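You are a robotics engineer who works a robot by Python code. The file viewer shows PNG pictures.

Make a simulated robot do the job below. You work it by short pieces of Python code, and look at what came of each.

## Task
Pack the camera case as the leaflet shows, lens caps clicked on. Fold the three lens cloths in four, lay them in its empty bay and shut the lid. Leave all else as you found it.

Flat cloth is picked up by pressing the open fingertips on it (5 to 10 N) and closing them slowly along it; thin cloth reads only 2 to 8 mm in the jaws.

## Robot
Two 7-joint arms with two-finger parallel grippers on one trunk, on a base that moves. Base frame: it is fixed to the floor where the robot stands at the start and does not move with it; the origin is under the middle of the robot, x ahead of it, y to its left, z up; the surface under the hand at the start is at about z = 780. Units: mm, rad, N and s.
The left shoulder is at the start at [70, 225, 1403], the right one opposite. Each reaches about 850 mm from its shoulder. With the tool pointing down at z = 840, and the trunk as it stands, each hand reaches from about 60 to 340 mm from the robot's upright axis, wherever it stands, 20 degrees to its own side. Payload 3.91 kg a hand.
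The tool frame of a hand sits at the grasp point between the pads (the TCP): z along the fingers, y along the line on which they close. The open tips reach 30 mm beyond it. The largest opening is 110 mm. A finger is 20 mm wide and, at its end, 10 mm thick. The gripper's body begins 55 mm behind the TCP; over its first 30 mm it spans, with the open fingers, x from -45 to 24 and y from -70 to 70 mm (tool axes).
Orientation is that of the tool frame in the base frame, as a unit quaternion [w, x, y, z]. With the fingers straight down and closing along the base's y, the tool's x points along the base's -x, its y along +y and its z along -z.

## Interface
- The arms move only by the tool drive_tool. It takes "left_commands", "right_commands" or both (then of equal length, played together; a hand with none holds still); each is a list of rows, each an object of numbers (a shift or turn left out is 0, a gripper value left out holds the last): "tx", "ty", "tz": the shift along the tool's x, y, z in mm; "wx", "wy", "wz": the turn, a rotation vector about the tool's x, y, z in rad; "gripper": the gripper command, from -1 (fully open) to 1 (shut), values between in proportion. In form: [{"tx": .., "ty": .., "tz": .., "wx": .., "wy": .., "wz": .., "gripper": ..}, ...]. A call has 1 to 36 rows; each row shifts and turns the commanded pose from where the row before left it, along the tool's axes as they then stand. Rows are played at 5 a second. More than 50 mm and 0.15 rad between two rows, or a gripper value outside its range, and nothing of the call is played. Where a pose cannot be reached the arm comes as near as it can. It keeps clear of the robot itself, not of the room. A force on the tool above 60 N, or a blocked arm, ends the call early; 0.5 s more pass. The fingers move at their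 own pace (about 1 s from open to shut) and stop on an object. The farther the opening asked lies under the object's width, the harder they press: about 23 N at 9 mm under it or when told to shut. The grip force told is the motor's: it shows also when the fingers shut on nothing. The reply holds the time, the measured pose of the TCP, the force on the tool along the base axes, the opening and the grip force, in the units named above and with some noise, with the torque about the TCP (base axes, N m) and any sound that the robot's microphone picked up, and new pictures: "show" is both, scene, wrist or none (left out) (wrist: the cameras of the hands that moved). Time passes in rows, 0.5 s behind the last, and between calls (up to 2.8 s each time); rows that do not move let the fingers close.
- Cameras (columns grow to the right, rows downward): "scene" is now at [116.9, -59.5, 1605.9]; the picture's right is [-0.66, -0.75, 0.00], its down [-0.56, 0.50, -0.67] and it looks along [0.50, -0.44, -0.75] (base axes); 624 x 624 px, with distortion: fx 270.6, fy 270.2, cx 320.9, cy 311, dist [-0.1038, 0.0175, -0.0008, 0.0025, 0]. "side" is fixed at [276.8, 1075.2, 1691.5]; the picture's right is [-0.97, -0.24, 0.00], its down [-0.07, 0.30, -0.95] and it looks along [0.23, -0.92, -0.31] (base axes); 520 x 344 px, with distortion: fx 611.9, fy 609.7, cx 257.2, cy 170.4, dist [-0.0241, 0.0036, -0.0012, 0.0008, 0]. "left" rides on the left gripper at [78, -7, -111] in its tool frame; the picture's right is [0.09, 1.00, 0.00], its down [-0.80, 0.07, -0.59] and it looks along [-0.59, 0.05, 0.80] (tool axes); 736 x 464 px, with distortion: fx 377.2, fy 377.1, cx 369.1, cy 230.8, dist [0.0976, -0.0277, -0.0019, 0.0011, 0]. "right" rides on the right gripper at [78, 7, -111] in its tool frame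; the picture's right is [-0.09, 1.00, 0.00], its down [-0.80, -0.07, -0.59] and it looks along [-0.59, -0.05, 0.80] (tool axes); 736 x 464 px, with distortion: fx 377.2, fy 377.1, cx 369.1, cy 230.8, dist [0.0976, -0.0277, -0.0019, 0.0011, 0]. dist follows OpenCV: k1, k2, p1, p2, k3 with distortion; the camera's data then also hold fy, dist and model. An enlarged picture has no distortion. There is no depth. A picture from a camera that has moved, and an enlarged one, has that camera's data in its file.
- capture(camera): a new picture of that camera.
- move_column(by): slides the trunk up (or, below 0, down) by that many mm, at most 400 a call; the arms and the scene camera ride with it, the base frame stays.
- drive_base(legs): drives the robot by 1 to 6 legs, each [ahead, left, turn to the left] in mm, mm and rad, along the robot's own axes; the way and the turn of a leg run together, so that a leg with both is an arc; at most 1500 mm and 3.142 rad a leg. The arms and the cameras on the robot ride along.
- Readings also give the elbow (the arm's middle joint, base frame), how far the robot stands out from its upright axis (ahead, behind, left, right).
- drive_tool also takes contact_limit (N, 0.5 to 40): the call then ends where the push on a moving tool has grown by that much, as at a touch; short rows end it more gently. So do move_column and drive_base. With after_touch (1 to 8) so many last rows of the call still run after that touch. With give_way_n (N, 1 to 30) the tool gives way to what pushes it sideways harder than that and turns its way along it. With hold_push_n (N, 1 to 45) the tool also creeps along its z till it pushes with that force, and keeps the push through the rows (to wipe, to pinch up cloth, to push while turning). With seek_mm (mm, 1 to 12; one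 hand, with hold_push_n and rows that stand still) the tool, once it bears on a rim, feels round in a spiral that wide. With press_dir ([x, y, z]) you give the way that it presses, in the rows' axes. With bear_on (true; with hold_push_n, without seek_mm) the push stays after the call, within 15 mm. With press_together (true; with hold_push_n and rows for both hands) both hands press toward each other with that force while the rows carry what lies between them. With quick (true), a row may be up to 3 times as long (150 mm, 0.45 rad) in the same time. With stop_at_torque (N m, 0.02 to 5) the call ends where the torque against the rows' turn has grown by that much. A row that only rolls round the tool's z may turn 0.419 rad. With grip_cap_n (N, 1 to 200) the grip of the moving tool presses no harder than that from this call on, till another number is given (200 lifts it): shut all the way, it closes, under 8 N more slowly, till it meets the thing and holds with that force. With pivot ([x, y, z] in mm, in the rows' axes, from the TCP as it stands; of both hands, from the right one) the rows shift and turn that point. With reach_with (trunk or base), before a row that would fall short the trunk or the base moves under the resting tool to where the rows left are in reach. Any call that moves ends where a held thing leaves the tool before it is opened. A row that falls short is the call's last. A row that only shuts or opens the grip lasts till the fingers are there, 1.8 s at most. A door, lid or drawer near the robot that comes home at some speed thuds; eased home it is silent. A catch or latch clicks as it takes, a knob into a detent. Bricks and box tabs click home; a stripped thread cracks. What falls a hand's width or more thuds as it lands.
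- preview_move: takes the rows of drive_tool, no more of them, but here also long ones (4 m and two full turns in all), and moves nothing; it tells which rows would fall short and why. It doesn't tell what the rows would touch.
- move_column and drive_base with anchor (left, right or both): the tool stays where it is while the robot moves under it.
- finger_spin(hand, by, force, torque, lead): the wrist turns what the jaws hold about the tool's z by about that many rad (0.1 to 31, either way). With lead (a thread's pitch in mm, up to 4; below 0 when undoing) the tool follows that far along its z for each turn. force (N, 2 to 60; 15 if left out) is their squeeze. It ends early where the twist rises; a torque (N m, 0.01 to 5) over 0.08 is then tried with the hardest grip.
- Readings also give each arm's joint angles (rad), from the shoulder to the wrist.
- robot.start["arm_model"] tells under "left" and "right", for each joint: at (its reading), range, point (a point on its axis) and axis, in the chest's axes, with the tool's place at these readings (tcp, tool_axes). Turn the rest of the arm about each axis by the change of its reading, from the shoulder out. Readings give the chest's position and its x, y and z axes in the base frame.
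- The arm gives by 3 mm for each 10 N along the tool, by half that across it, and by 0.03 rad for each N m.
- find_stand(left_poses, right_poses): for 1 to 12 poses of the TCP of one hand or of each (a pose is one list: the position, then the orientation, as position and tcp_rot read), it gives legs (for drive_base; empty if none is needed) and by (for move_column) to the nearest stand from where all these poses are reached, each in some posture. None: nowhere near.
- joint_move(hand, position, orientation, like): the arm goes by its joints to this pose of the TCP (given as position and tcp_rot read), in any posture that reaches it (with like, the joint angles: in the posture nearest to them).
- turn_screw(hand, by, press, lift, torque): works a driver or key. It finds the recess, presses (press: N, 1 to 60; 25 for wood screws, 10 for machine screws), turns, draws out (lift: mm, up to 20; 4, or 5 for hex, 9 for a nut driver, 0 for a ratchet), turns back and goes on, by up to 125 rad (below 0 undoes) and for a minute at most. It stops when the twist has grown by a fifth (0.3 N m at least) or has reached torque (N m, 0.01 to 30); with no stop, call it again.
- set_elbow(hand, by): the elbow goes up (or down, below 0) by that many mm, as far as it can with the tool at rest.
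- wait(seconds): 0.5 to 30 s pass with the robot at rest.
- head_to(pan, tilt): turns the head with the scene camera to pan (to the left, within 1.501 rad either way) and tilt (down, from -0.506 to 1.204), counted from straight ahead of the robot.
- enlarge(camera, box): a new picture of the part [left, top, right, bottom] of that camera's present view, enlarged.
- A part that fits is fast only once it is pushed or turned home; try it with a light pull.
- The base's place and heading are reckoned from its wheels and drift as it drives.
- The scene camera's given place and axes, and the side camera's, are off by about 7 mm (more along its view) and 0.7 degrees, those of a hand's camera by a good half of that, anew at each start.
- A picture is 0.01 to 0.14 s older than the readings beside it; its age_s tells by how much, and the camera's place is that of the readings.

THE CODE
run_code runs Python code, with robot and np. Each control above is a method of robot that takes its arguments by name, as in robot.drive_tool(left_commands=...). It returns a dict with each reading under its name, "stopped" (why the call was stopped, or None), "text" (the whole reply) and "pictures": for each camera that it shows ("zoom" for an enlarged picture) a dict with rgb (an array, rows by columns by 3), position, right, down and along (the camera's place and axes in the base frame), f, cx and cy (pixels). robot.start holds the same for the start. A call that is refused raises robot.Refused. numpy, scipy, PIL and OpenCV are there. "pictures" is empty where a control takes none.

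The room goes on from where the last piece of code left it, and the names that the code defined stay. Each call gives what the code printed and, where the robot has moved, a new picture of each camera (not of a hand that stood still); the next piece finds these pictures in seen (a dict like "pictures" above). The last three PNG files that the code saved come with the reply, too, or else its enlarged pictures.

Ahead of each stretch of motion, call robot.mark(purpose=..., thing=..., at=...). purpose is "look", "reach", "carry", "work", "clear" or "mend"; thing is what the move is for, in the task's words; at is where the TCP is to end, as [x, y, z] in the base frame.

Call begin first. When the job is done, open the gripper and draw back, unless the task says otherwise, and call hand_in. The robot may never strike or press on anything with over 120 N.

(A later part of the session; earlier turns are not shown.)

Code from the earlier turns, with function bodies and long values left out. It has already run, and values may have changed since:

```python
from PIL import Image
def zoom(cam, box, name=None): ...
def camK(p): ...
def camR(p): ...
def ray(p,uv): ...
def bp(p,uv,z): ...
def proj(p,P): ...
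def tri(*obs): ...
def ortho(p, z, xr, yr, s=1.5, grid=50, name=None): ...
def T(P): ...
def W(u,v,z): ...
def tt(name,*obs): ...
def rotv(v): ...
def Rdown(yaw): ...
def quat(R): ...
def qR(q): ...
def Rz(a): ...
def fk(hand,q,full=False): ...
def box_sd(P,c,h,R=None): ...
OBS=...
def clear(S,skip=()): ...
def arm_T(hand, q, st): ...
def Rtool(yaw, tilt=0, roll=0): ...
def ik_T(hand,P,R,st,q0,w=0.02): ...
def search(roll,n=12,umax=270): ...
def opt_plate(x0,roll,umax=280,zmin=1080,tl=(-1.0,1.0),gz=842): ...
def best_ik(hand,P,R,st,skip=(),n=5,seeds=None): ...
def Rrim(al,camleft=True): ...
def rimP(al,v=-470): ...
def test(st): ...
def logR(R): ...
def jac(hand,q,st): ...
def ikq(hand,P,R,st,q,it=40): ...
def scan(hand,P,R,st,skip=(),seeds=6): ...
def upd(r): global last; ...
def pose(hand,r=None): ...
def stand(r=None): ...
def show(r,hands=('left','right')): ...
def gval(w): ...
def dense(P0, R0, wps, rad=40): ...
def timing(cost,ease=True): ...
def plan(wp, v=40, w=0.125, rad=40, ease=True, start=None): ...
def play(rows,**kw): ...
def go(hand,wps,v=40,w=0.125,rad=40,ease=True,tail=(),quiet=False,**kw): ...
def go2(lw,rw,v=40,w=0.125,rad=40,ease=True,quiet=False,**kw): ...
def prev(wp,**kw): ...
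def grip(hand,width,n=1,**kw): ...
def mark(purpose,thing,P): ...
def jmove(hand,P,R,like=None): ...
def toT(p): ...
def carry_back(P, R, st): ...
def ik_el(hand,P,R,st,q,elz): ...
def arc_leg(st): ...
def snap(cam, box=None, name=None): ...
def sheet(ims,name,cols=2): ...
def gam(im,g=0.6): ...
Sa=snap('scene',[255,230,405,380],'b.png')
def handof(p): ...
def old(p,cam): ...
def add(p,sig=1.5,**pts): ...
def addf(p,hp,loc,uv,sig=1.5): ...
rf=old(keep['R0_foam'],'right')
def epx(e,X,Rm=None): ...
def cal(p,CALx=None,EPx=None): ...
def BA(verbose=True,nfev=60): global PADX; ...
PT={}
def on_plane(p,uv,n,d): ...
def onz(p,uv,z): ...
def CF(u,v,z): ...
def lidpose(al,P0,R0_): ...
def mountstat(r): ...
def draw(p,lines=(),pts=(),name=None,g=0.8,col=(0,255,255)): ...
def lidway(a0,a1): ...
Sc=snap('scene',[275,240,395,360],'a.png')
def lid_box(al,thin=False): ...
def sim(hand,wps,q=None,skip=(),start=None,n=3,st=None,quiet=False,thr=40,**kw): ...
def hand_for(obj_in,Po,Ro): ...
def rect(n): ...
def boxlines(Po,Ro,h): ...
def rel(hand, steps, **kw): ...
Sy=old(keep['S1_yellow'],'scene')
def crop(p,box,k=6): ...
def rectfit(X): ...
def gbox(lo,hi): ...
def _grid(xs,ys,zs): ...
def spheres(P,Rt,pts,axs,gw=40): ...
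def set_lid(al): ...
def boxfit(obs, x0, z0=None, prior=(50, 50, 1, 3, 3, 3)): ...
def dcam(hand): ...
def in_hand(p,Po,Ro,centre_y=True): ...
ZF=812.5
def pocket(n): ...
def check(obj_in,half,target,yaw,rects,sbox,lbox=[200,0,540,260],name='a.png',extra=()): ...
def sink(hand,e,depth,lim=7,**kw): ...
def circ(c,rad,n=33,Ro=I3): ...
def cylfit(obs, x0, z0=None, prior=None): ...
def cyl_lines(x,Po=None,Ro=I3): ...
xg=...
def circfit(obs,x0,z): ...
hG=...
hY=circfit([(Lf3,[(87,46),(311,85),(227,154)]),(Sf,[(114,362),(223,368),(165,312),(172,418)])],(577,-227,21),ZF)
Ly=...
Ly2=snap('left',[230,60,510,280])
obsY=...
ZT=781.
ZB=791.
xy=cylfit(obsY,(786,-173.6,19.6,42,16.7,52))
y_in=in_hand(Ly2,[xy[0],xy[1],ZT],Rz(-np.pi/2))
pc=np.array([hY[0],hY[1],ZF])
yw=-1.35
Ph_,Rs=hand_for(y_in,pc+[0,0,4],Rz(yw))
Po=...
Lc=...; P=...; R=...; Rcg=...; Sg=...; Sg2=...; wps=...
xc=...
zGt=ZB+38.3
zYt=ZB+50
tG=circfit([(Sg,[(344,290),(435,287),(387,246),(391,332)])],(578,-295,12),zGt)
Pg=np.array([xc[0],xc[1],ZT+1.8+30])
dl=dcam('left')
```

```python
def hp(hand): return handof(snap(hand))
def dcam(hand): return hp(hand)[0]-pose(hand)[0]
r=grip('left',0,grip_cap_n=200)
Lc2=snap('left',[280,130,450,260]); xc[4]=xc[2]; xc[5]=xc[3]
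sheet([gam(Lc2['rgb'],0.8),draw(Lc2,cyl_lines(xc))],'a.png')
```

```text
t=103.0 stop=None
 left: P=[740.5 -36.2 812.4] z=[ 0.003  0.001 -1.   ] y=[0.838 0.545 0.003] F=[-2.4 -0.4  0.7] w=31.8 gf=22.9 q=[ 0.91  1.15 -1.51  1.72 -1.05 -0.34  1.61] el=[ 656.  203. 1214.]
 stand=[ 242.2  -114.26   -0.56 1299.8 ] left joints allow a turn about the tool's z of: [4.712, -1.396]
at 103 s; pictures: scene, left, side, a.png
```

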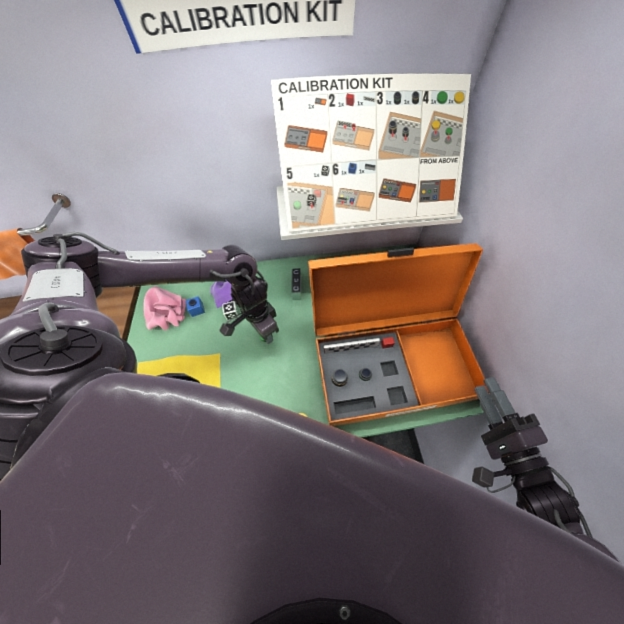

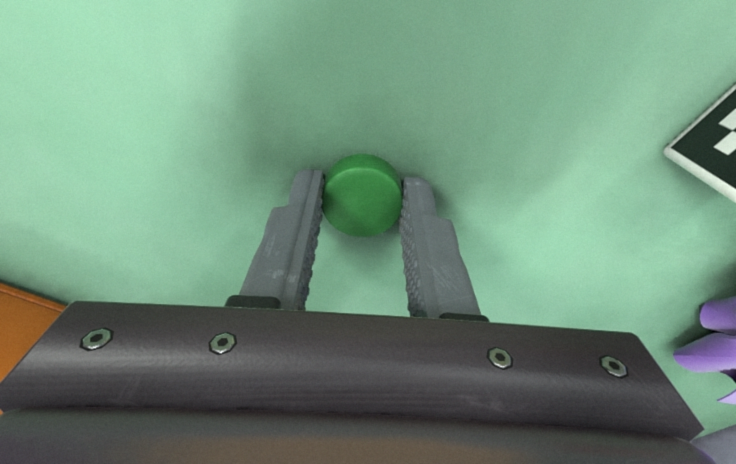

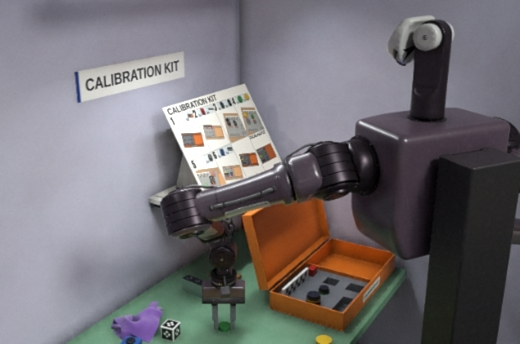

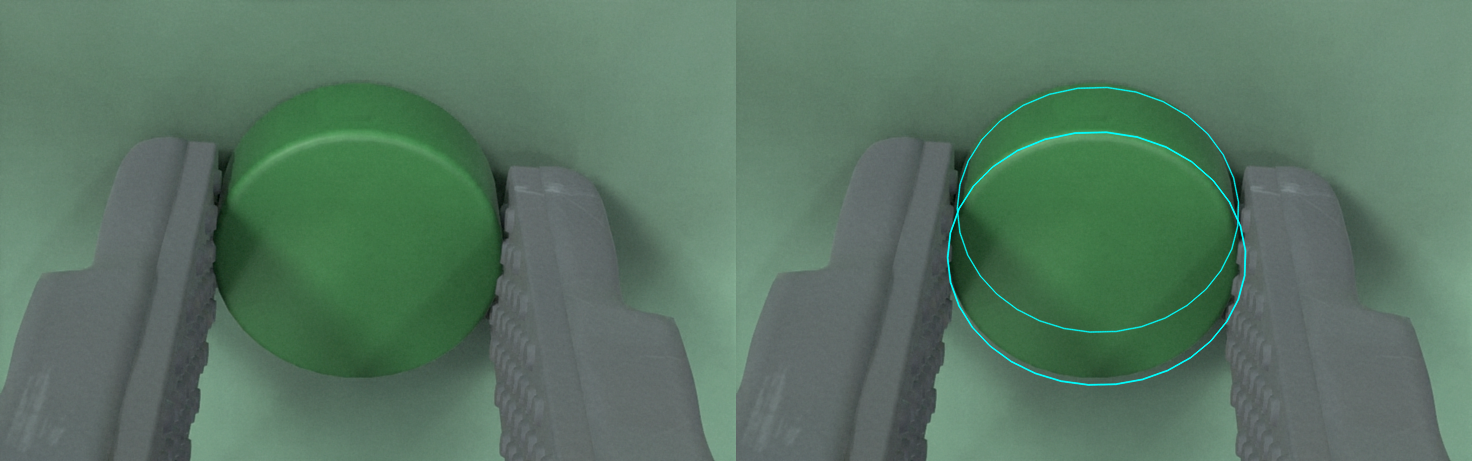

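```python
xc=cylfit([(Lc2,0,[(360,80),(290,99),(435,103)]),(Lc2,1,[(360,378),(217,255),(501,255),(358,129)])],(740.5,-35.4,16.2,10.9,16,10)); xc[4]=xc[2]; xc[5]=xc[3]
c_in=in_hand(Lc2,[xc[0],xc[1],ZT],Rz(-1.0))
pc=np.array([tG[0]+0.1,tG[1]-0.1,zGt]); yw=-0.7
Ph_,Rs=hand_for(c_in,pc+[0,0,4],Rz(yw))
P,R=pose('left')
wps=[(P+[0,0,40],R),(np.array([640,-100,895.]),Rs),(Ph_+[0,5,26],Rs),(Ph_,Rs)]
sim('left',wps,rad=[25,80,18],v=[22,45,42,10],thr=50)
mark('carry','green lens cap',Ph_-[0,0,12])
r=go('left',wps,rad=[25,80,18],v=[22,45,42,10],show='wrist')
P,R=hp('left')
Po,Ro,Lq,Sq=check(c_in,None,pc,yw,cyl_lines(xg,np.array([pc[0],pc[1],ZB-0.8]))[1:]+[circ((hG[0],hG[1],ZF),hG[2])],[335,345,395,405],lbox=[270,110,460,260],extra=cyl_lines(xc,P+R@c_in[0],R@c_in[1])[:2])
```

```text
fit [739.76 -34.43  15.84  12.06  16.    10.  ] res mm 0.24
in hand [ 1.55  0.1  32.06]
13 rows {'lidL': (49, 5)} jm 0.0 q [ 1.12  0.32 -1.61  1.63 -1.41 -0.43  2.71] el [ 683.  -34. 1173.]
t=106.6 stop=None
 left: P=[ 578.7 -296.4  866.2] z=[-0.006  0.003 -1.   ] y=[ 0.641  0.767 -0.001] F=[-1.6  1.7  0.2] w=31.8 gf=22.9 q=[ 1.29  0.31 -1.82  1.68 -1.27 -0.3   2.79] el=[ 697.  -48. 1216.]
 stand=[ 242.2  -114.26   -0.56 1300.4 ] left joints allow a turn about the tool's z of: [6.109, -0.175]
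obj [ 577.3  -294.92  834.83] target [ 577.53 -295.18  829.3 ] err [-0.23  0.26  5.53] rot err [ 0.001   0.0068 -0.0024]
at 107 s; pictures: scene, left, side, a.png
```

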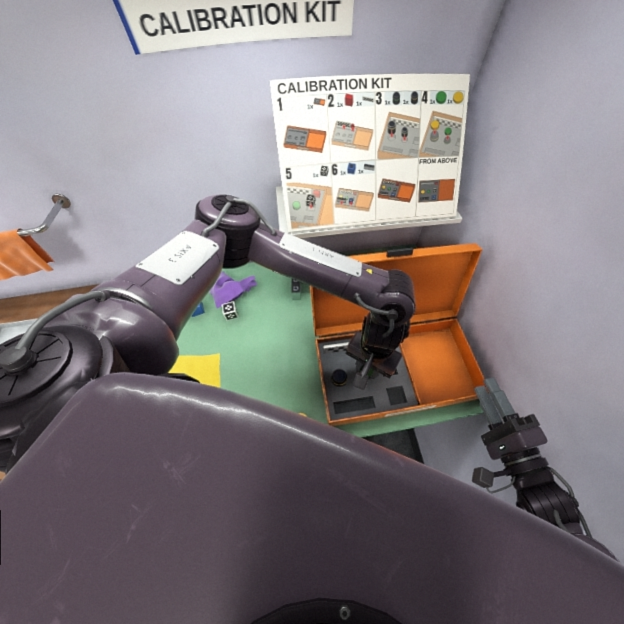

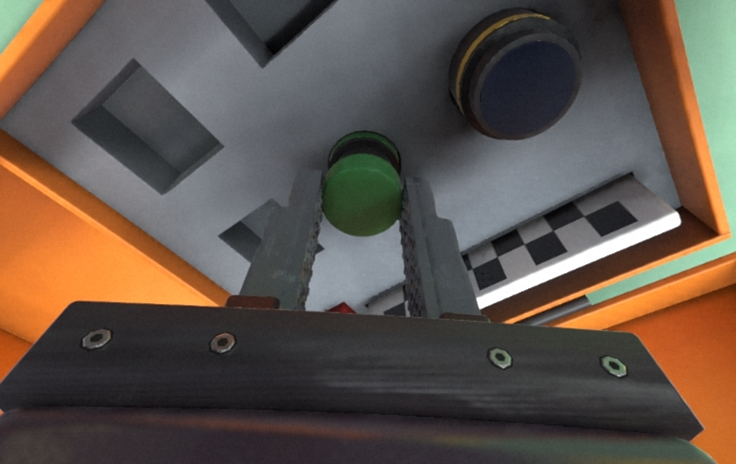

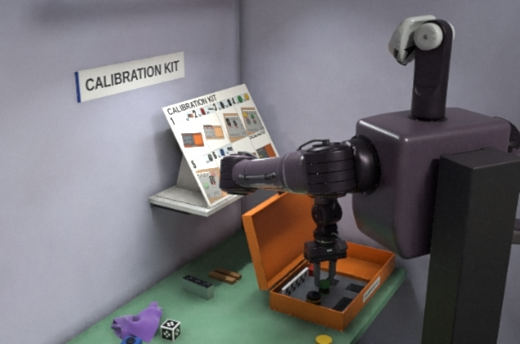

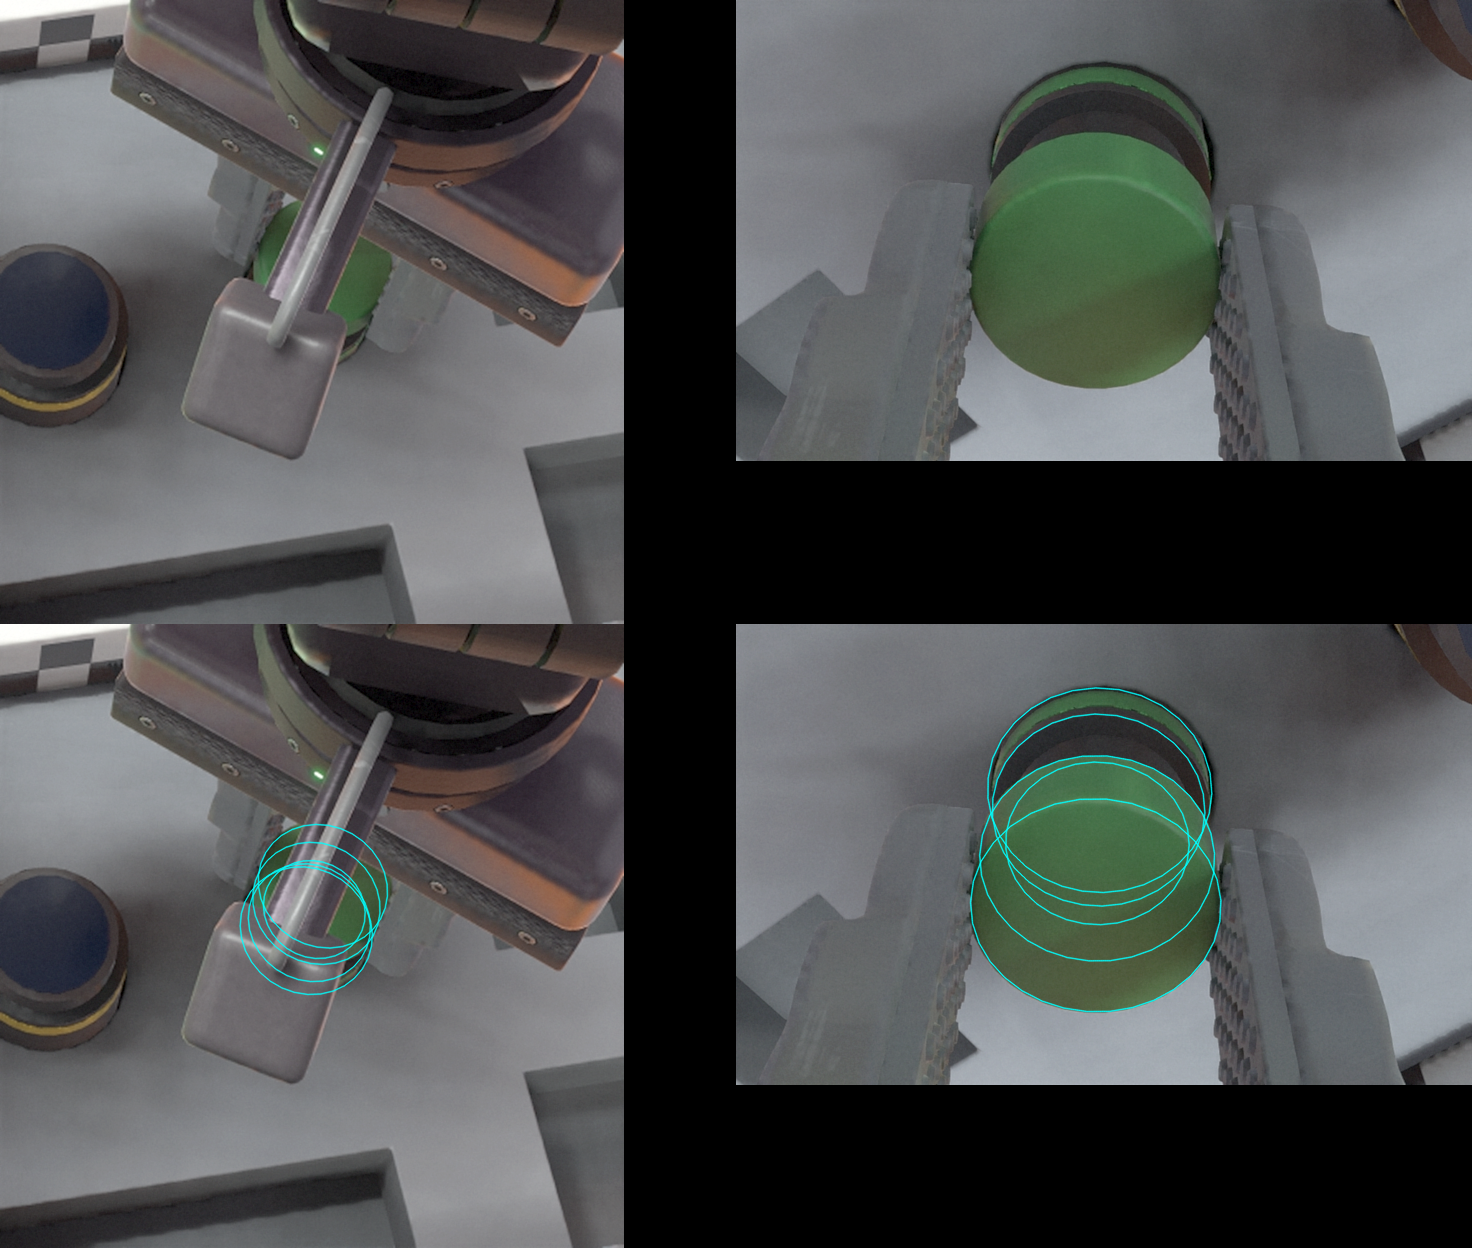

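```python
mark('work','green lens cap',Ph_-[0,0,12])
r=rel('left',[((0.1,0.35,-1.5),(0,-0.005,0))]+[(0,0,-2)]*7,contact_limit=8)
P,R=hp('left'); print('cap bottom',(P+R@c_in[0]).round(2),'nose top',zGt)
Lq=snap('left',[270,110,460,260]); Ss=snap('side',[295,270,355,310]); sheet([gam(Lq['rgb'],0.7),gam(Ss['rgb'],0.7)],'a.png')
```

```text
t=108.8 stop=stopped in row 8 (left hand): the force on the tool changed by as much as was asked; the commanded pose now lies on the row's line, as far along as the tool got
 left: P=[ 579.  -295.9  854.4] z=[ 0.001  0.004 -1.   ] y=[0.643 0.766 0.004] F=[-2.8  0.6 -0.3] w=31.8 gf=22.9 q=[ 1.27  0.3  -1.83  1.66 -1.25 -0.31  2.77] el=[ 694.  -50. 1210.]
 stand=[ 242.2  -114.26   -0.56 1300.3 ] left joints allow a turn about the tool's z of: [6.109, -0.349] heard: snap stopped in row 8 (left hand): the force on the tool changed by as much as was asked; the commanded pose now lies on the row's line, as far along as the tool got
cap bottom [ 577.85 -294.24  823.08] nose top 829.3
at 109 s; pictures: scene, left, side, a.png
```

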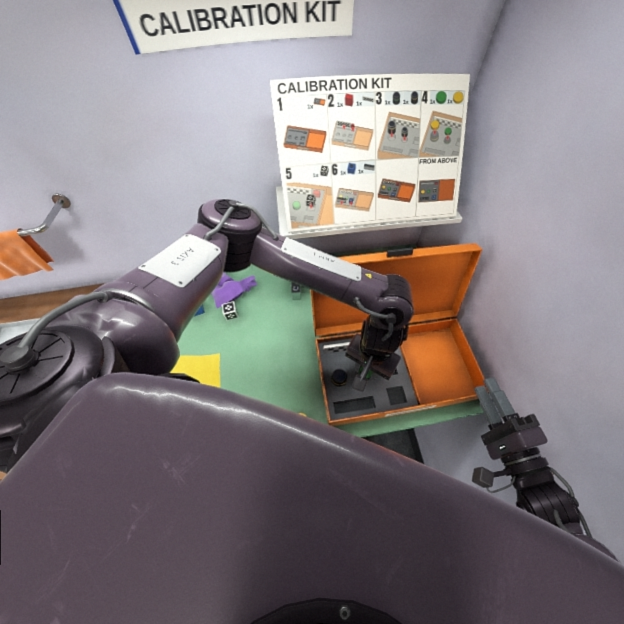

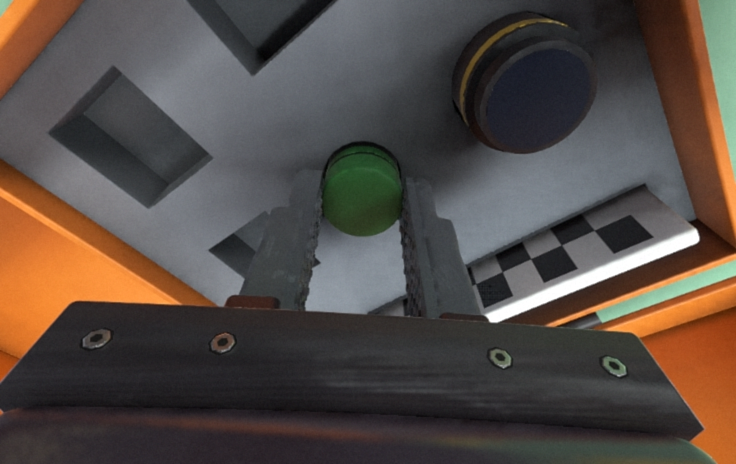

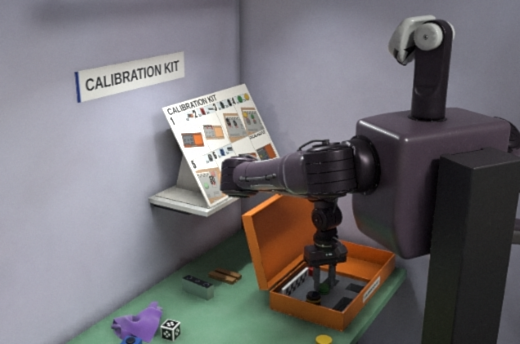

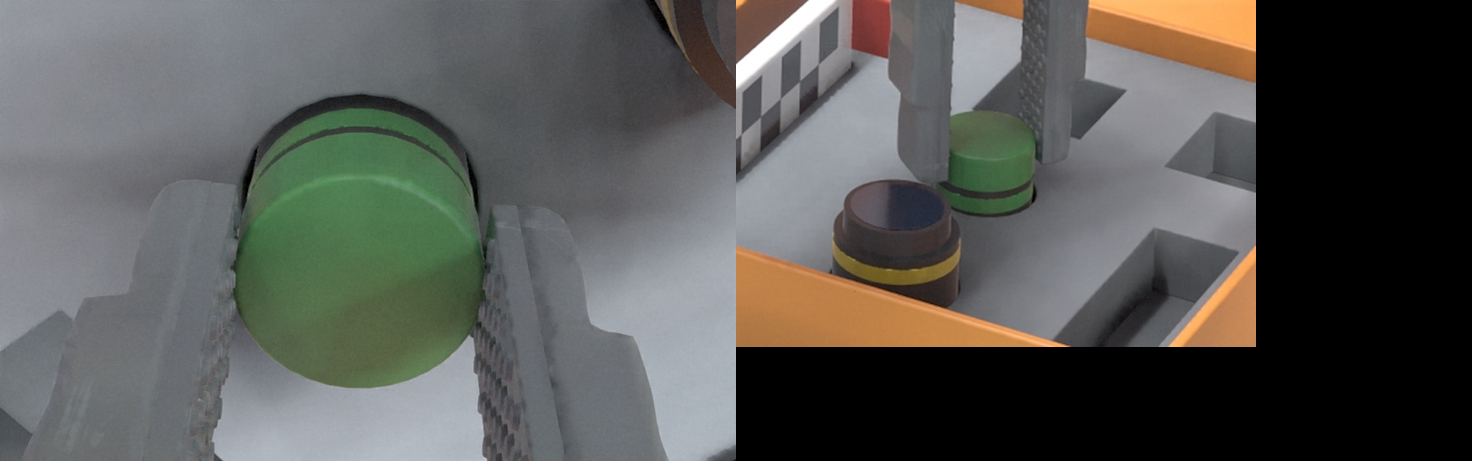

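```python
r=rel('left',[(0,0,-2),(0,0,-2),(0,0,0),(0,0,0)],contact_limit=18)
P0=pose('left')[0]
r=rel('left',[(0,0,3),(0,0,4)])
P,R=hp('left'); print('cap bottom',(P+R@c_in[0]).round(2))
Lq=snap('left',[270,110,460,260]); Ss=snap('side',[295,270,355,310]); sheet([gam(Lq['rgb'],0.7),gam(Ss['rgb'],0.7)],'a.png')
```

```text
t=109.8 stop=None
 left: P=[ 578.9 -295.8  854.2] z=[ 0.001  0.004 -1.   ] y=[0.643 0.766 0.004] F=[-3.9  2.6  9.9] w=31.8 gf=22.4 q=[ 1.27  0.3  -1.83  1.66 -1.25 -0.32  2.77] el=[ 694.  -50. 1209.]
 stand=[ 242.2  -114.26   -0.56 1300.5 ] left joints allow a turn about the tool's z of: [6.109, -0.349]
t=110.5 stop=None
 left: P=[ 579.1 -295.7  857.3] z=[-0.001  0.004 -1.   ] y=[0.643 0.766 0.003] F=[-3.1  1.2 -1.5] w=31.8 gf=23.0 q=[ 1.27  0.31 -1.82  1.66 -1.26 -0.31  2.78] el=[ 695.  -48. 1210.]
 stand=[ 242.2  -114.26   -0.56 1300.3 ] left joints allow a turn about the tool's z of: [6.109, -0.349]
cap bottom [ 577.85 -294.28  825.87]
at 111 s; pictures: scene, side, a.png
```

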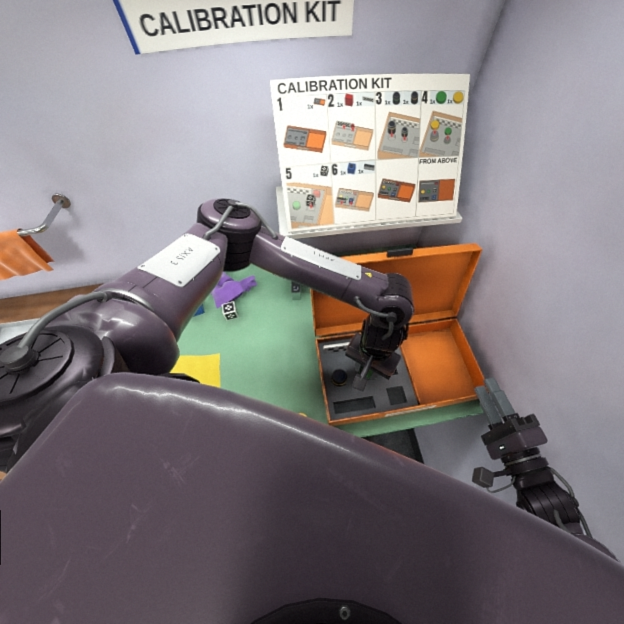

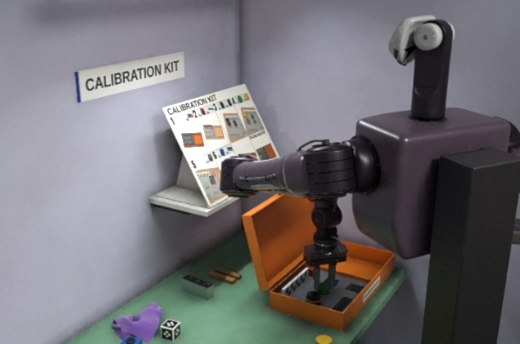

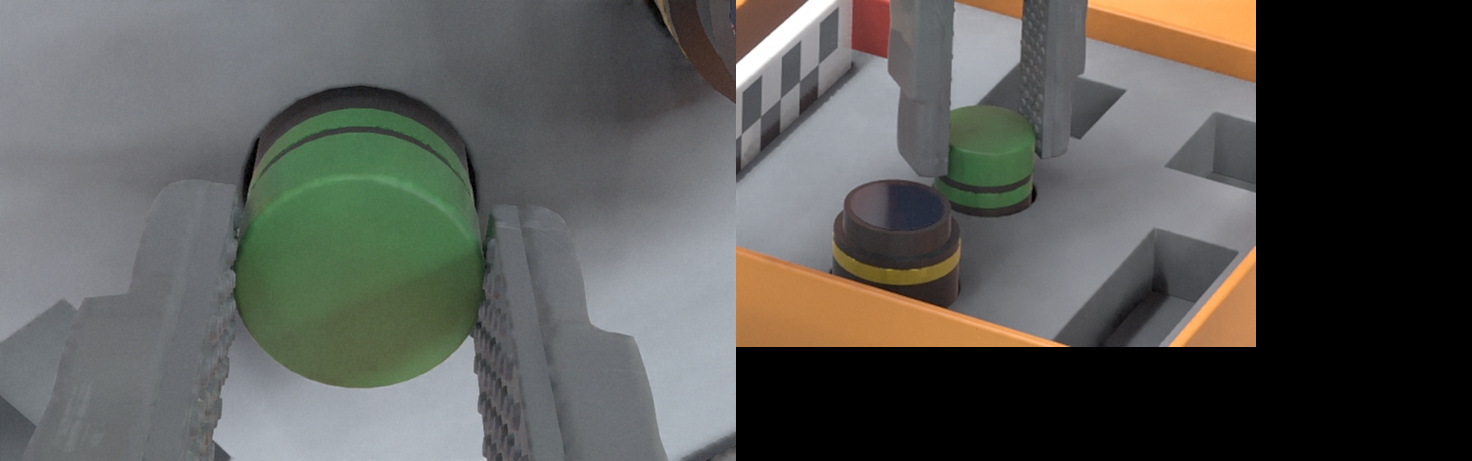

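```python
r=rel('left',[(0,0,-3.2)])
mark('clear','green lens cap',pose('left')[0]+[0,0,40])
r=grip('left',46)
ycap=onz(rf,(1413-736,614-461),ZT+12); print(ycap,onz(Sy,(589,554),ZT+12))
P,R=pose('left')
for yw,tl in ((-1.57,0),(-2.2,0),(-1.57,0.3)):
    Ryc=Rtool(yw,tl); tip=np.array([ycap[0],ycap[1],ZT+2]); Pg=tip-30*Ryc[:,2]
    print(yw,tl,scan('left',Pg,Ryc,stand()),scan('left',Pg,Ryc,stand()[:3]+(1400,)))
    prev({'left':[(P+[0,0,35],R),(Pg+[30,0,85],Ryc),(Pg+[0,0,38],Ryc),(Pg,Ryc)]})
```

```text
t=111.0 stop=None
 left: P=[ 578.8 -295.8  854.7] z=[ 0.003  0.004 -1.   ] y=[0.643 0.766 0.004] F=[-2.2  1.3 -0.7] w=31.8 gf=23.0 q=[ 1.27  0.31 -1.83  1.66 -1.25 -0.32  2.77] el=[ 694.  -49. 1209.]
 stand=[ 242.2  -114.26   -0.56 1300.4 ] left joints allow a turn about the tool's z of: [6.109, -0.349]
t=111.8 stop=None
 left: P=[ 579.5 -296.1  855.2] z=[ 0.003  0.006 -1.   ] y=[0.643 0.766 0.006] F=[-1.2 -0.4 -0.3] w=45.8 gf=0.0 q=[ 1.27  0.31 -1.83  1.66 -1.25 -0.32  2.77] el=[ 694.  -50. 1209.]
 stand=[ 242.2  -114.26   -0.56 1300.4 ] left joints allow a turn about the tool's z of: [6.109, -0.349]
[ 487.5 -118.7  793. ] [ 485.8 -114.3  793. ]
-1.57 0 ('case', 46, 0.31, array([ 1.27,  0.54, -2.26,  2.14, -0.94, -0.65,  2.03]), array([ 707.,   29., 1210.])) ('case', 46, 0.49, array([-0.63,  0.09, -0.43,  1.83,  0.49, -1.18, -1.07]), array([ 294.,  140., 1146.]))
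12 rows: every row is in reach
-2.2 0 ('case', 36, 0.37, array([ 1.22,  0.58, -2.2 ,  2.14, -0.97, -0.67,  1.37]), array([ 703.,   42., 1200.])) ('case', 36, 0.35, array([ 0.98,  0.54, -2.21,  1.81, -0.7 , -0.68,  1.05]), array([ 676.,   45., 1243.]))
17 rows: every row is in reach
-1.57 0.3 ('case', 70, 0.29, array([-0.79,  0.47, -0.2 ,  2.22, -0.6 , -0.99,  0.05]), array([ 339.,  246., 1096.])) ('case', 70, 0.42, array([-0.73,  0.28, -0.22,  1.88, -0.35, -0.84, -0.36]), array([ 311.,  201., 1170.]))
12 rows: every row is in reach
at 112 s; pictures: scene, left, side
```

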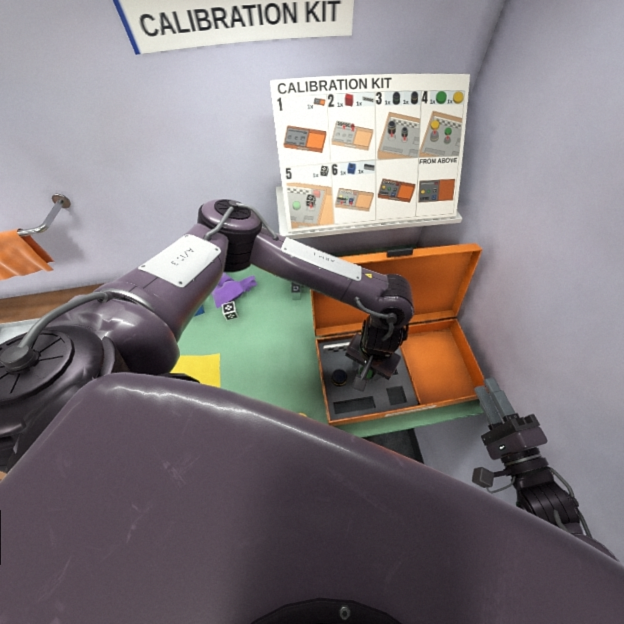

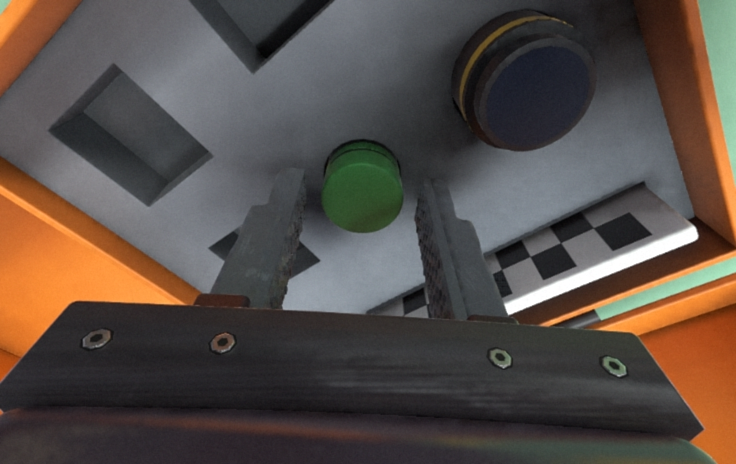

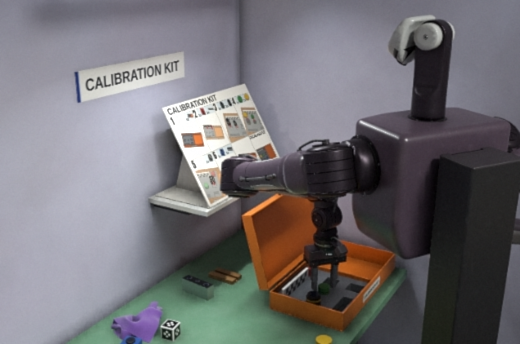

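```python
P,R=pose('left'); Ryc=Rtool(-1.57,0); Pg=np.array([487,-117,ZT+32])
wps=[(P+[0,0,34],R),(np.array([535,-135,888.]),Rtool(-1.45,0),58),(Pg+[0,3,36],Ryc)]
mark('reach','yellow lens cap',Pg)
r=go('left',wps,rad=[15,40],v=[18,40,22],show='wrist')
Lc=snap('left',[260,80,480,240]); Image.fromarray(gam(Lc['rgb'],0.9)).save('a.png')
```

```text
t=114.6 stop=None
 left: P=[ 486.2 -113.   848.3] z=[-0.004 -0.002 -1.   ] y=[ 1.     0.002 -0.004] F=[-1.5  1.3  0.6] w=57.7 gf=0.0 q=[ 1.26  0.64 -2.15  2.26 -1.09 -0.67  2.09] el=[ 709.   53. 1214.]
 stand=[ 242.2  -114.26   -0.56 1300.3 ] left joints allow a turn about the tool's z of: [5.236, -1.047]
at 115 s; pictures: scene, left, side, a.png
```

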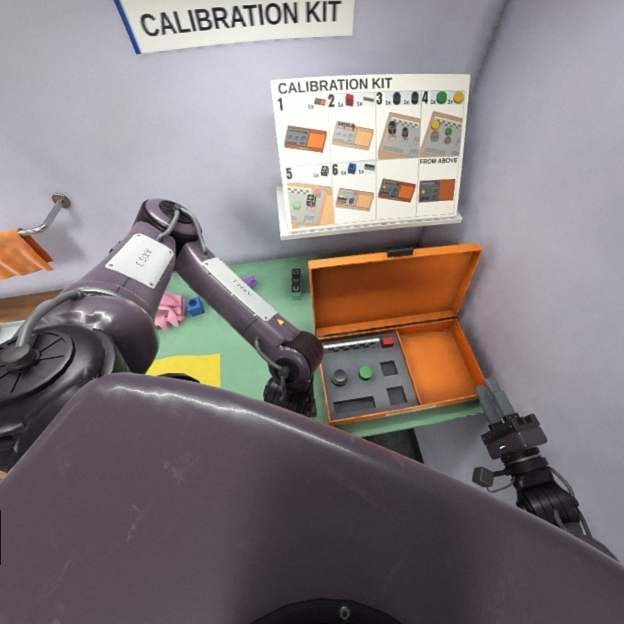

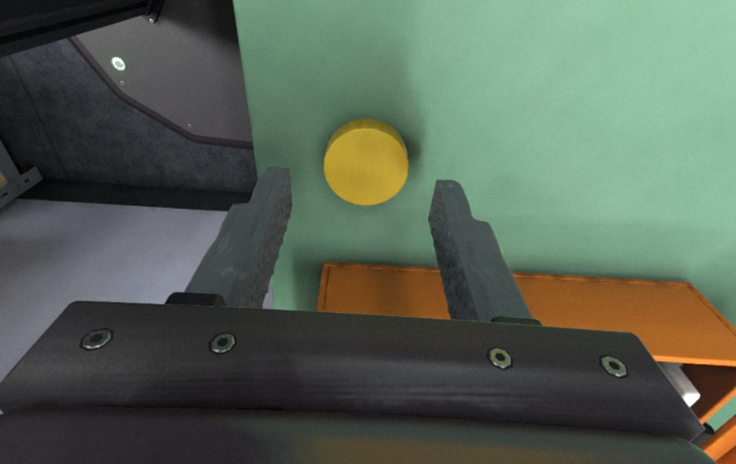

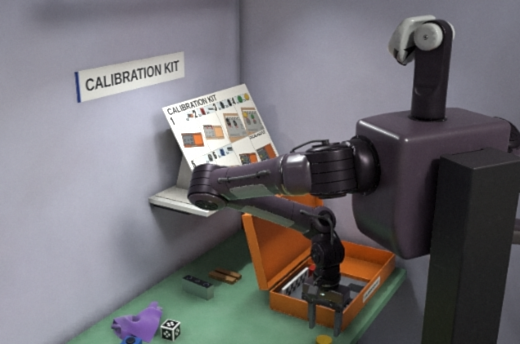

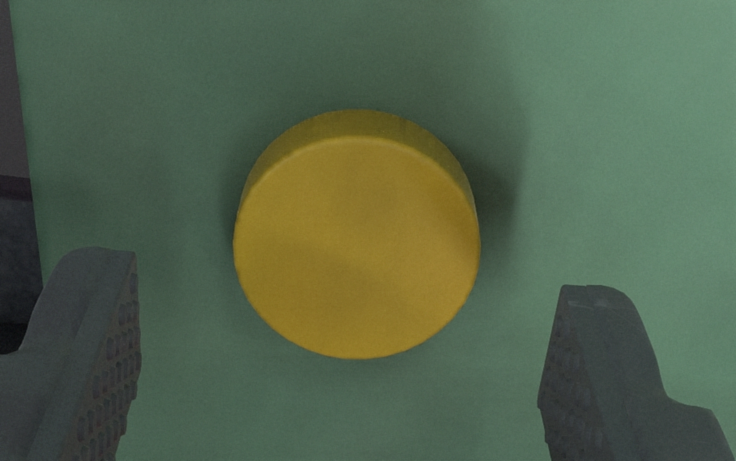

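```python
xc2=cylfit([(Lc,0,[(358,110),(290,128),(425,129)]),(Lc,1,[(233,246),(481,248),(357,135),(358,359)])],(487,-117,20,11.5,20,11))
Pg=np.array([xc2[0],xc2[1],ZT+1.8+30]); dl=dcam('left')
r=go('left',[(Pg-dl,Ryc,52)],v=16,contact_limit=7)
if not r['stopped']: r=grip('left',0)
Lc2=snap('left',[280,130,450,260]); xc2[4]=xc2[2]; xc2[5]=xc2[3]
sheet([gam(Lc2['rgb'],0.8),draw(Lc2,cyl_lines(xc2))],'a.png')
```

```text
fit [ 487.71 -114.39   20.18   11.01   20.     11.  ] res mm 0.1
t=116.5 stop=None
 left: P=[ 488.2 -115.7  811.3] z=[ 0.003  0.    -1.   ] y=[1.    0.002 0.003] F=[-2.5  1.3  0.9] w=51.8 gf=0.1 q=[ 1.19  0.62 -2.18  2.15 -0.98 -0.7   1.97] el=[ 702.   51. 1195.]
 stand=[ 242.2  -114.26   -0.56 1300.3 ] left joints allow a turn about the tool's z of: [5.236, -1.222]
t=117.5 stop=None
 left: P=[ 487.9 -115.6  812.2] z=[ 0.001  0.002 -1.   ] y=[1.    0.002 0.001] F=[-1.4  0.3  0.8] w=39.5 gf=22.7 q=[ 1.19  0.62 -2.18  2.15 -0.98 -0.7   1.97] el=[ 702.   51. 1195.]
 stand=[ 242.2  -114.26   -0.56 1300.3 ] left joints allow a turn about the tool's z of: [5.236, -1.222]
at 118 s; pictures: scene, left, side, a.png
```

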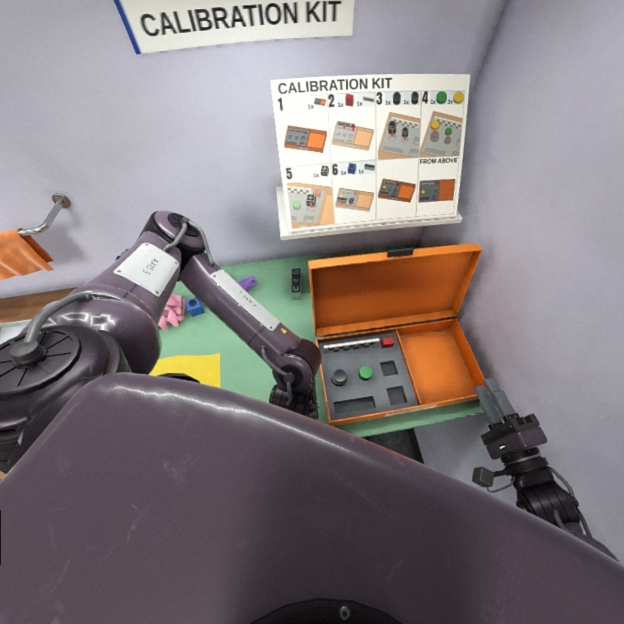

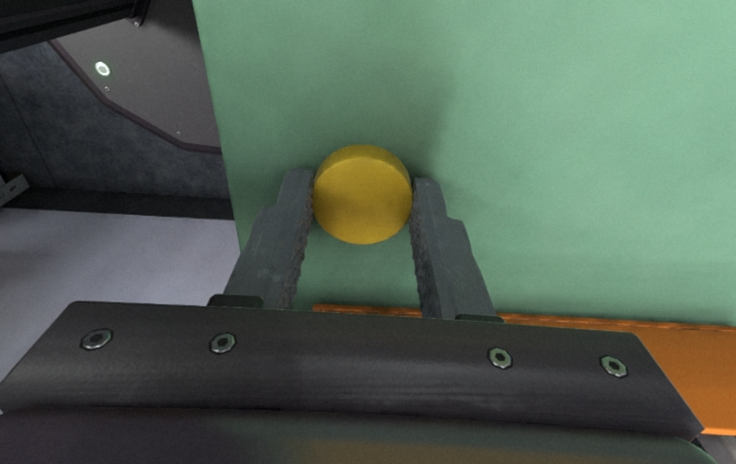

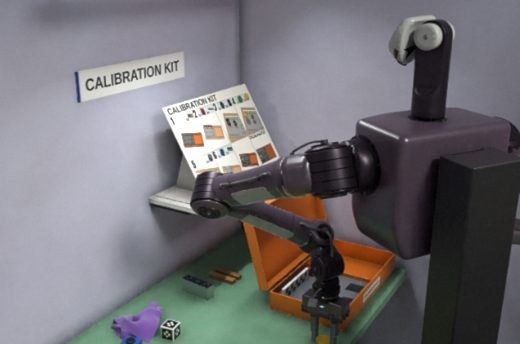

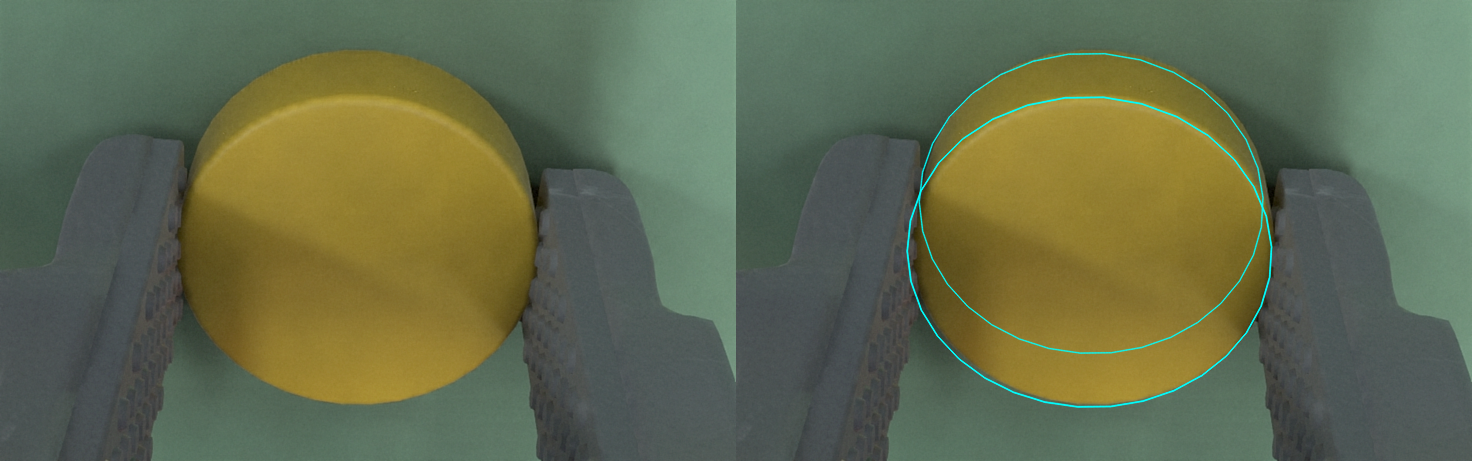

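```python
xc2=cylfit([(Lc2,0,[(358,50),(270,76),(450,78)]),(Lc2,1,[(360,404),(180,252),(537,252),(356,95)])],(487.7,-114.4,20,11.2,20,11)); xc2[4]=xc2[2]; xc2[5]=xc2[3]
c_in=in_hand(Lc2,[xc2[0],xc2[1],ZT],Rz(-1.57))
zYt=842.5; tY=circfit([(Sg,[(100,312),(219,310),(157,254),(162,368)])],(577,-227,16),zYt)
pc=np.array([tY[0]+0.2,tY[1],zYt]); yw=-1.4
Ph_,Rs=hand_for(c_in,pc+[0,0,4],Rz(yw))
P,R=pose('left')
wps=[(P+[12,0,45],R),(np.array([540,-140,895.]),Rs),(Ph_+[0,5,20],Rs),(Ph_,Rs)]
mark('carry','yellow lens cap',Ph_-[0,0,12])
r=go('left',wps,rad=[25,40,15],v=[22,32,32,10],show='wrist')
P,R=hp('left')
Po,Ro,Lq,Sq=check(c_in,None,pc,yw,cyl_lines(xy,np.array([pc[0],pc[1],zYt-xy[5]]))[1:]+[circ((hY[0],hY[1],ZF),hY[2])],[315,345,375,405],lbox=[270,90,460,260],extra=cyl_lines(xc2,P+R@c_in[0],R@c_in[1])[:2])
```

```text
fit [ 488.28 -114.01   19.86   11.11   20.     11.  ] res mm 0.29
in hand [ 0.98  0.08 31.9 ]
circle [ 575.53 -226.57   16.68] 0.13
t=119.9 stop=None
 left: P=[ 575.9 -227.6  878.5] z=[ 0.004  0.002 -1.   ] y=[0.985 0.172 0.004] F=[-2.4  0.2 -0.9] w=39.5 gf=22.9 q=[ 1.4   0.49 -1.95  1.96 -1.2  -0.32  2.17] el=[ 715.    1. 1247.]
 stand=[ 242.2  -114.26   -0.56 1300.5 ] left joints allow a turn about the tool's z of: [5.411, -0.873]
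obj [ 575.94 -225.98  847.2 ] target [ 575.73 -226.57  842.5 ] err [0.21 0.59 4.7 ] rot err [-0.0006 -0.0027  0.0017]
at 120 s; pictures: scene, left, side, a.png
```

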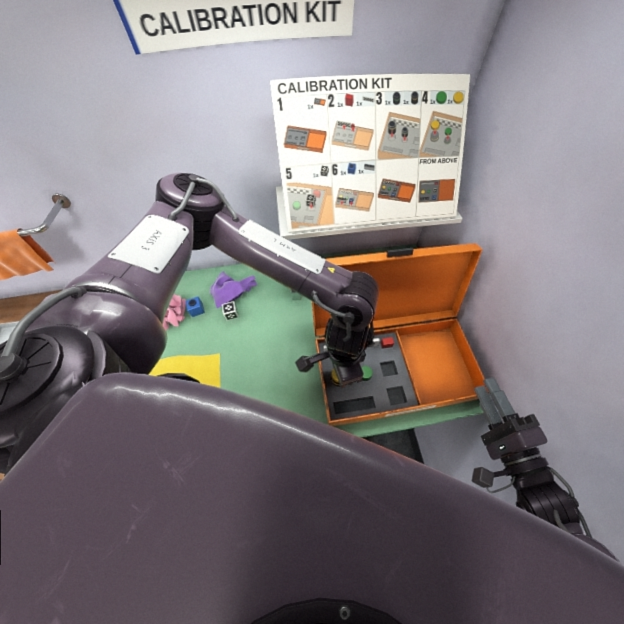

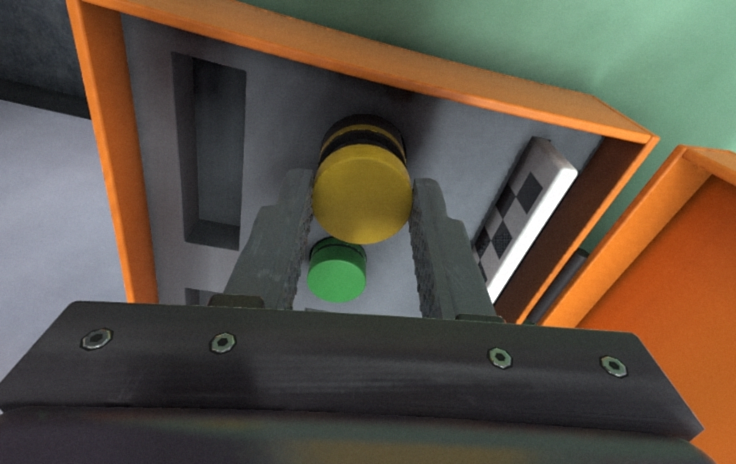

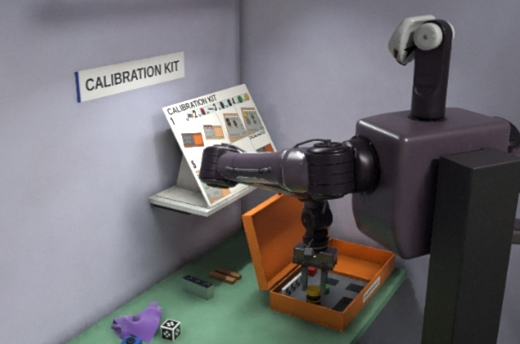

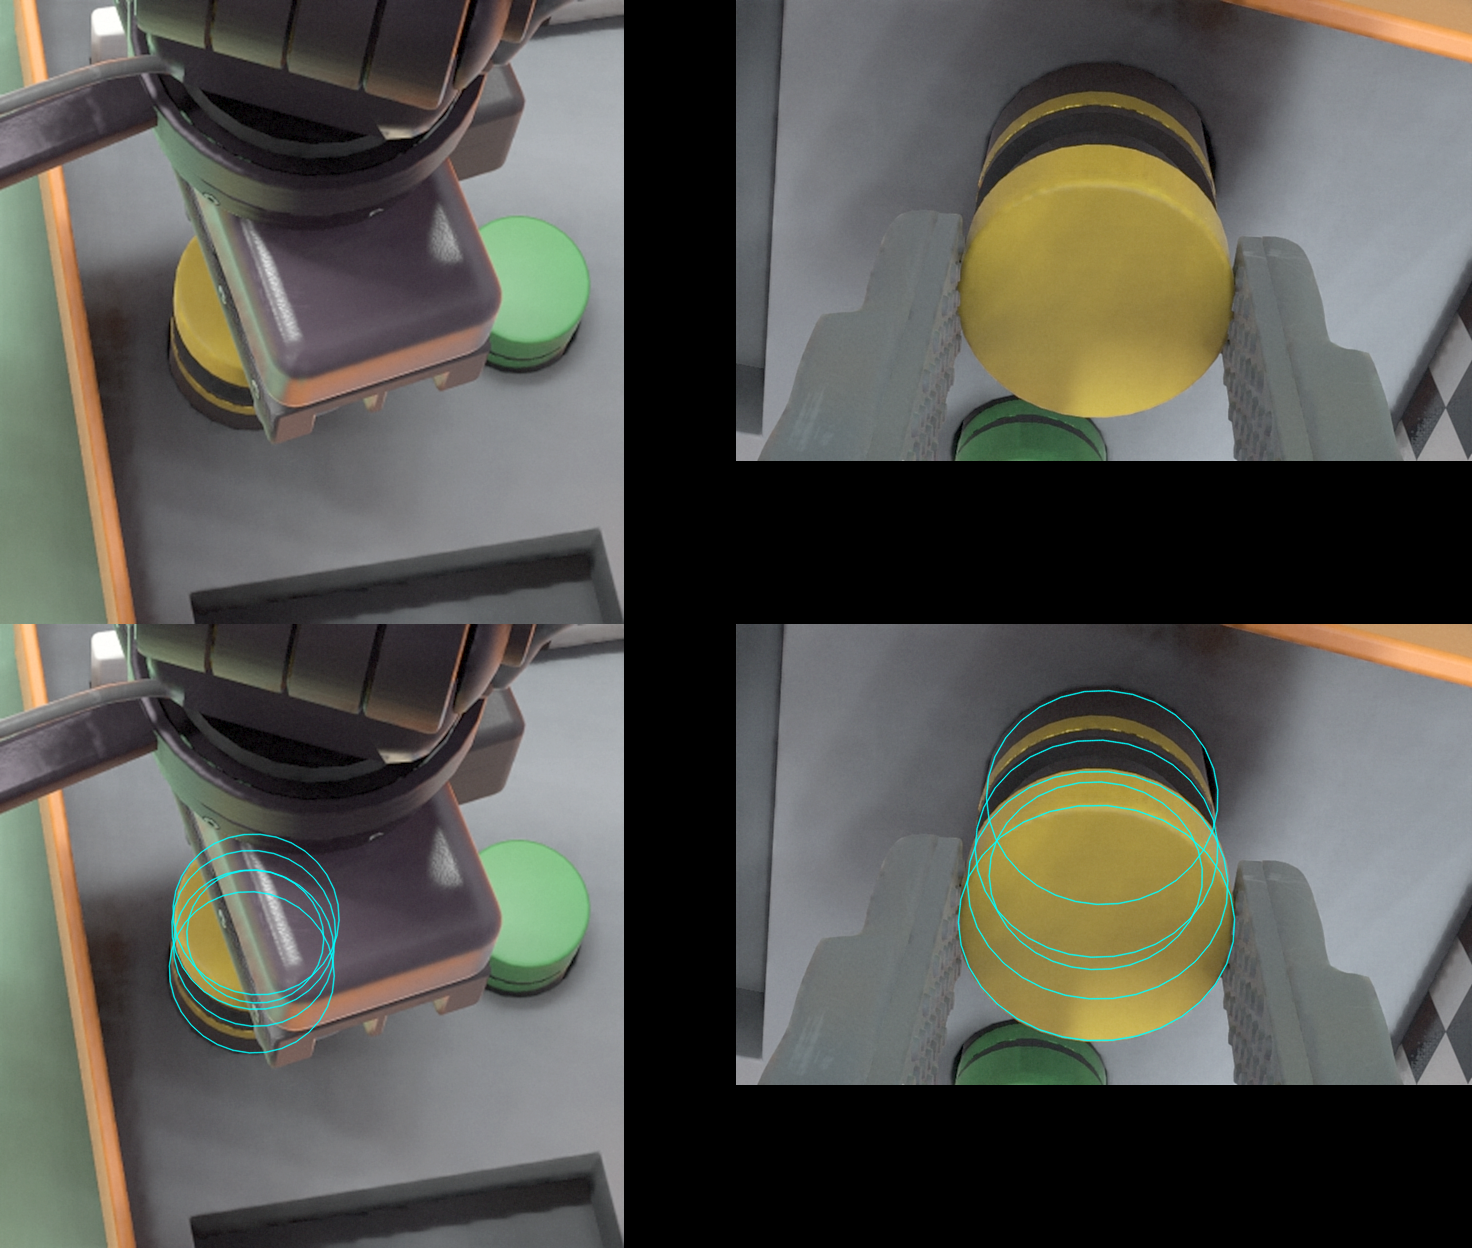

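```python
mark('work','yellow lens cap',Ph_-[0,0,12])
r=rel('left',[(0,0,-2)]*9,contact_limit=15)
P,R=hp('left'); print('cap bottom',(P+R@c_in[0]).round(2),'nose top',zYt)
Lq0=snap('left',[270,110,460,260]); Ss0=snap('side',[285,270,345,310])
if 'snap' in r['text']:
    r=rel('left',[(0,0,2),(0,0,2)])
    P,R=hp('left'); print('cap bottom',(P+R@c_in[0]).round(2))
Lq=snap('left',[270,110,460,260]); Ss=snap('side',[285,270,345,310]); sheet([gam(x['rgb'],0.7) for x in (Lq0,Ss0,Lq,Ss)],'a.png')
```

```text
t=122.4 stop=stopped in row 9 (left hand): the force on the tool changed by as much as was asked; the commanded pose now lies on the row's line, as far along as the tool got
 left: P=[ 576.  -227.6  866.3] z=[ 0.004  0.002 -1.   ] y=[0.985 0.172 0.004] F=[-3.2  0.   2.1] w=39.5 gf=22.9 q=[ 1.37  0.49 -1.96  1.93 -1.18 -0.33  2.14] el=[ 713.    0. 1239.]
 stand=[ 242.2  -114.26   -0.56 1300.3 ] left joints allow a turn about the tool's z of: [5.411, -0.873] heard: snap stopped in row 9 (left hand): the force on the tool changed by as much as was asked; the commanded pose now lies on the row's line, as far along as the tool got
cap bottom [ 576.13 -226.1   835.08] nose top 842.5
t=123.3 stop=None
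 left: P=[ 575.3 -227.4  869.5] z=[ 0.004  0.002 -1.   ] y=[0.985 0.172 0.004] F=[-1.2  0.6 -1.6] w=39.5 gf=23.1 q=[ 1.38  0.49 -1.96  1.94 -1.18 -0.33  2.15] el=[ 713.    0. 1240.]
 stand=[ 242.2  -114.26   -0.56 1300.4 ] left joints allow a turn about the tool's z of: [5.411, -0.873]
cap bottom [ 575.55 -225.78  838.19]
at 123 s; pictures: scene, left, side, a.png
```

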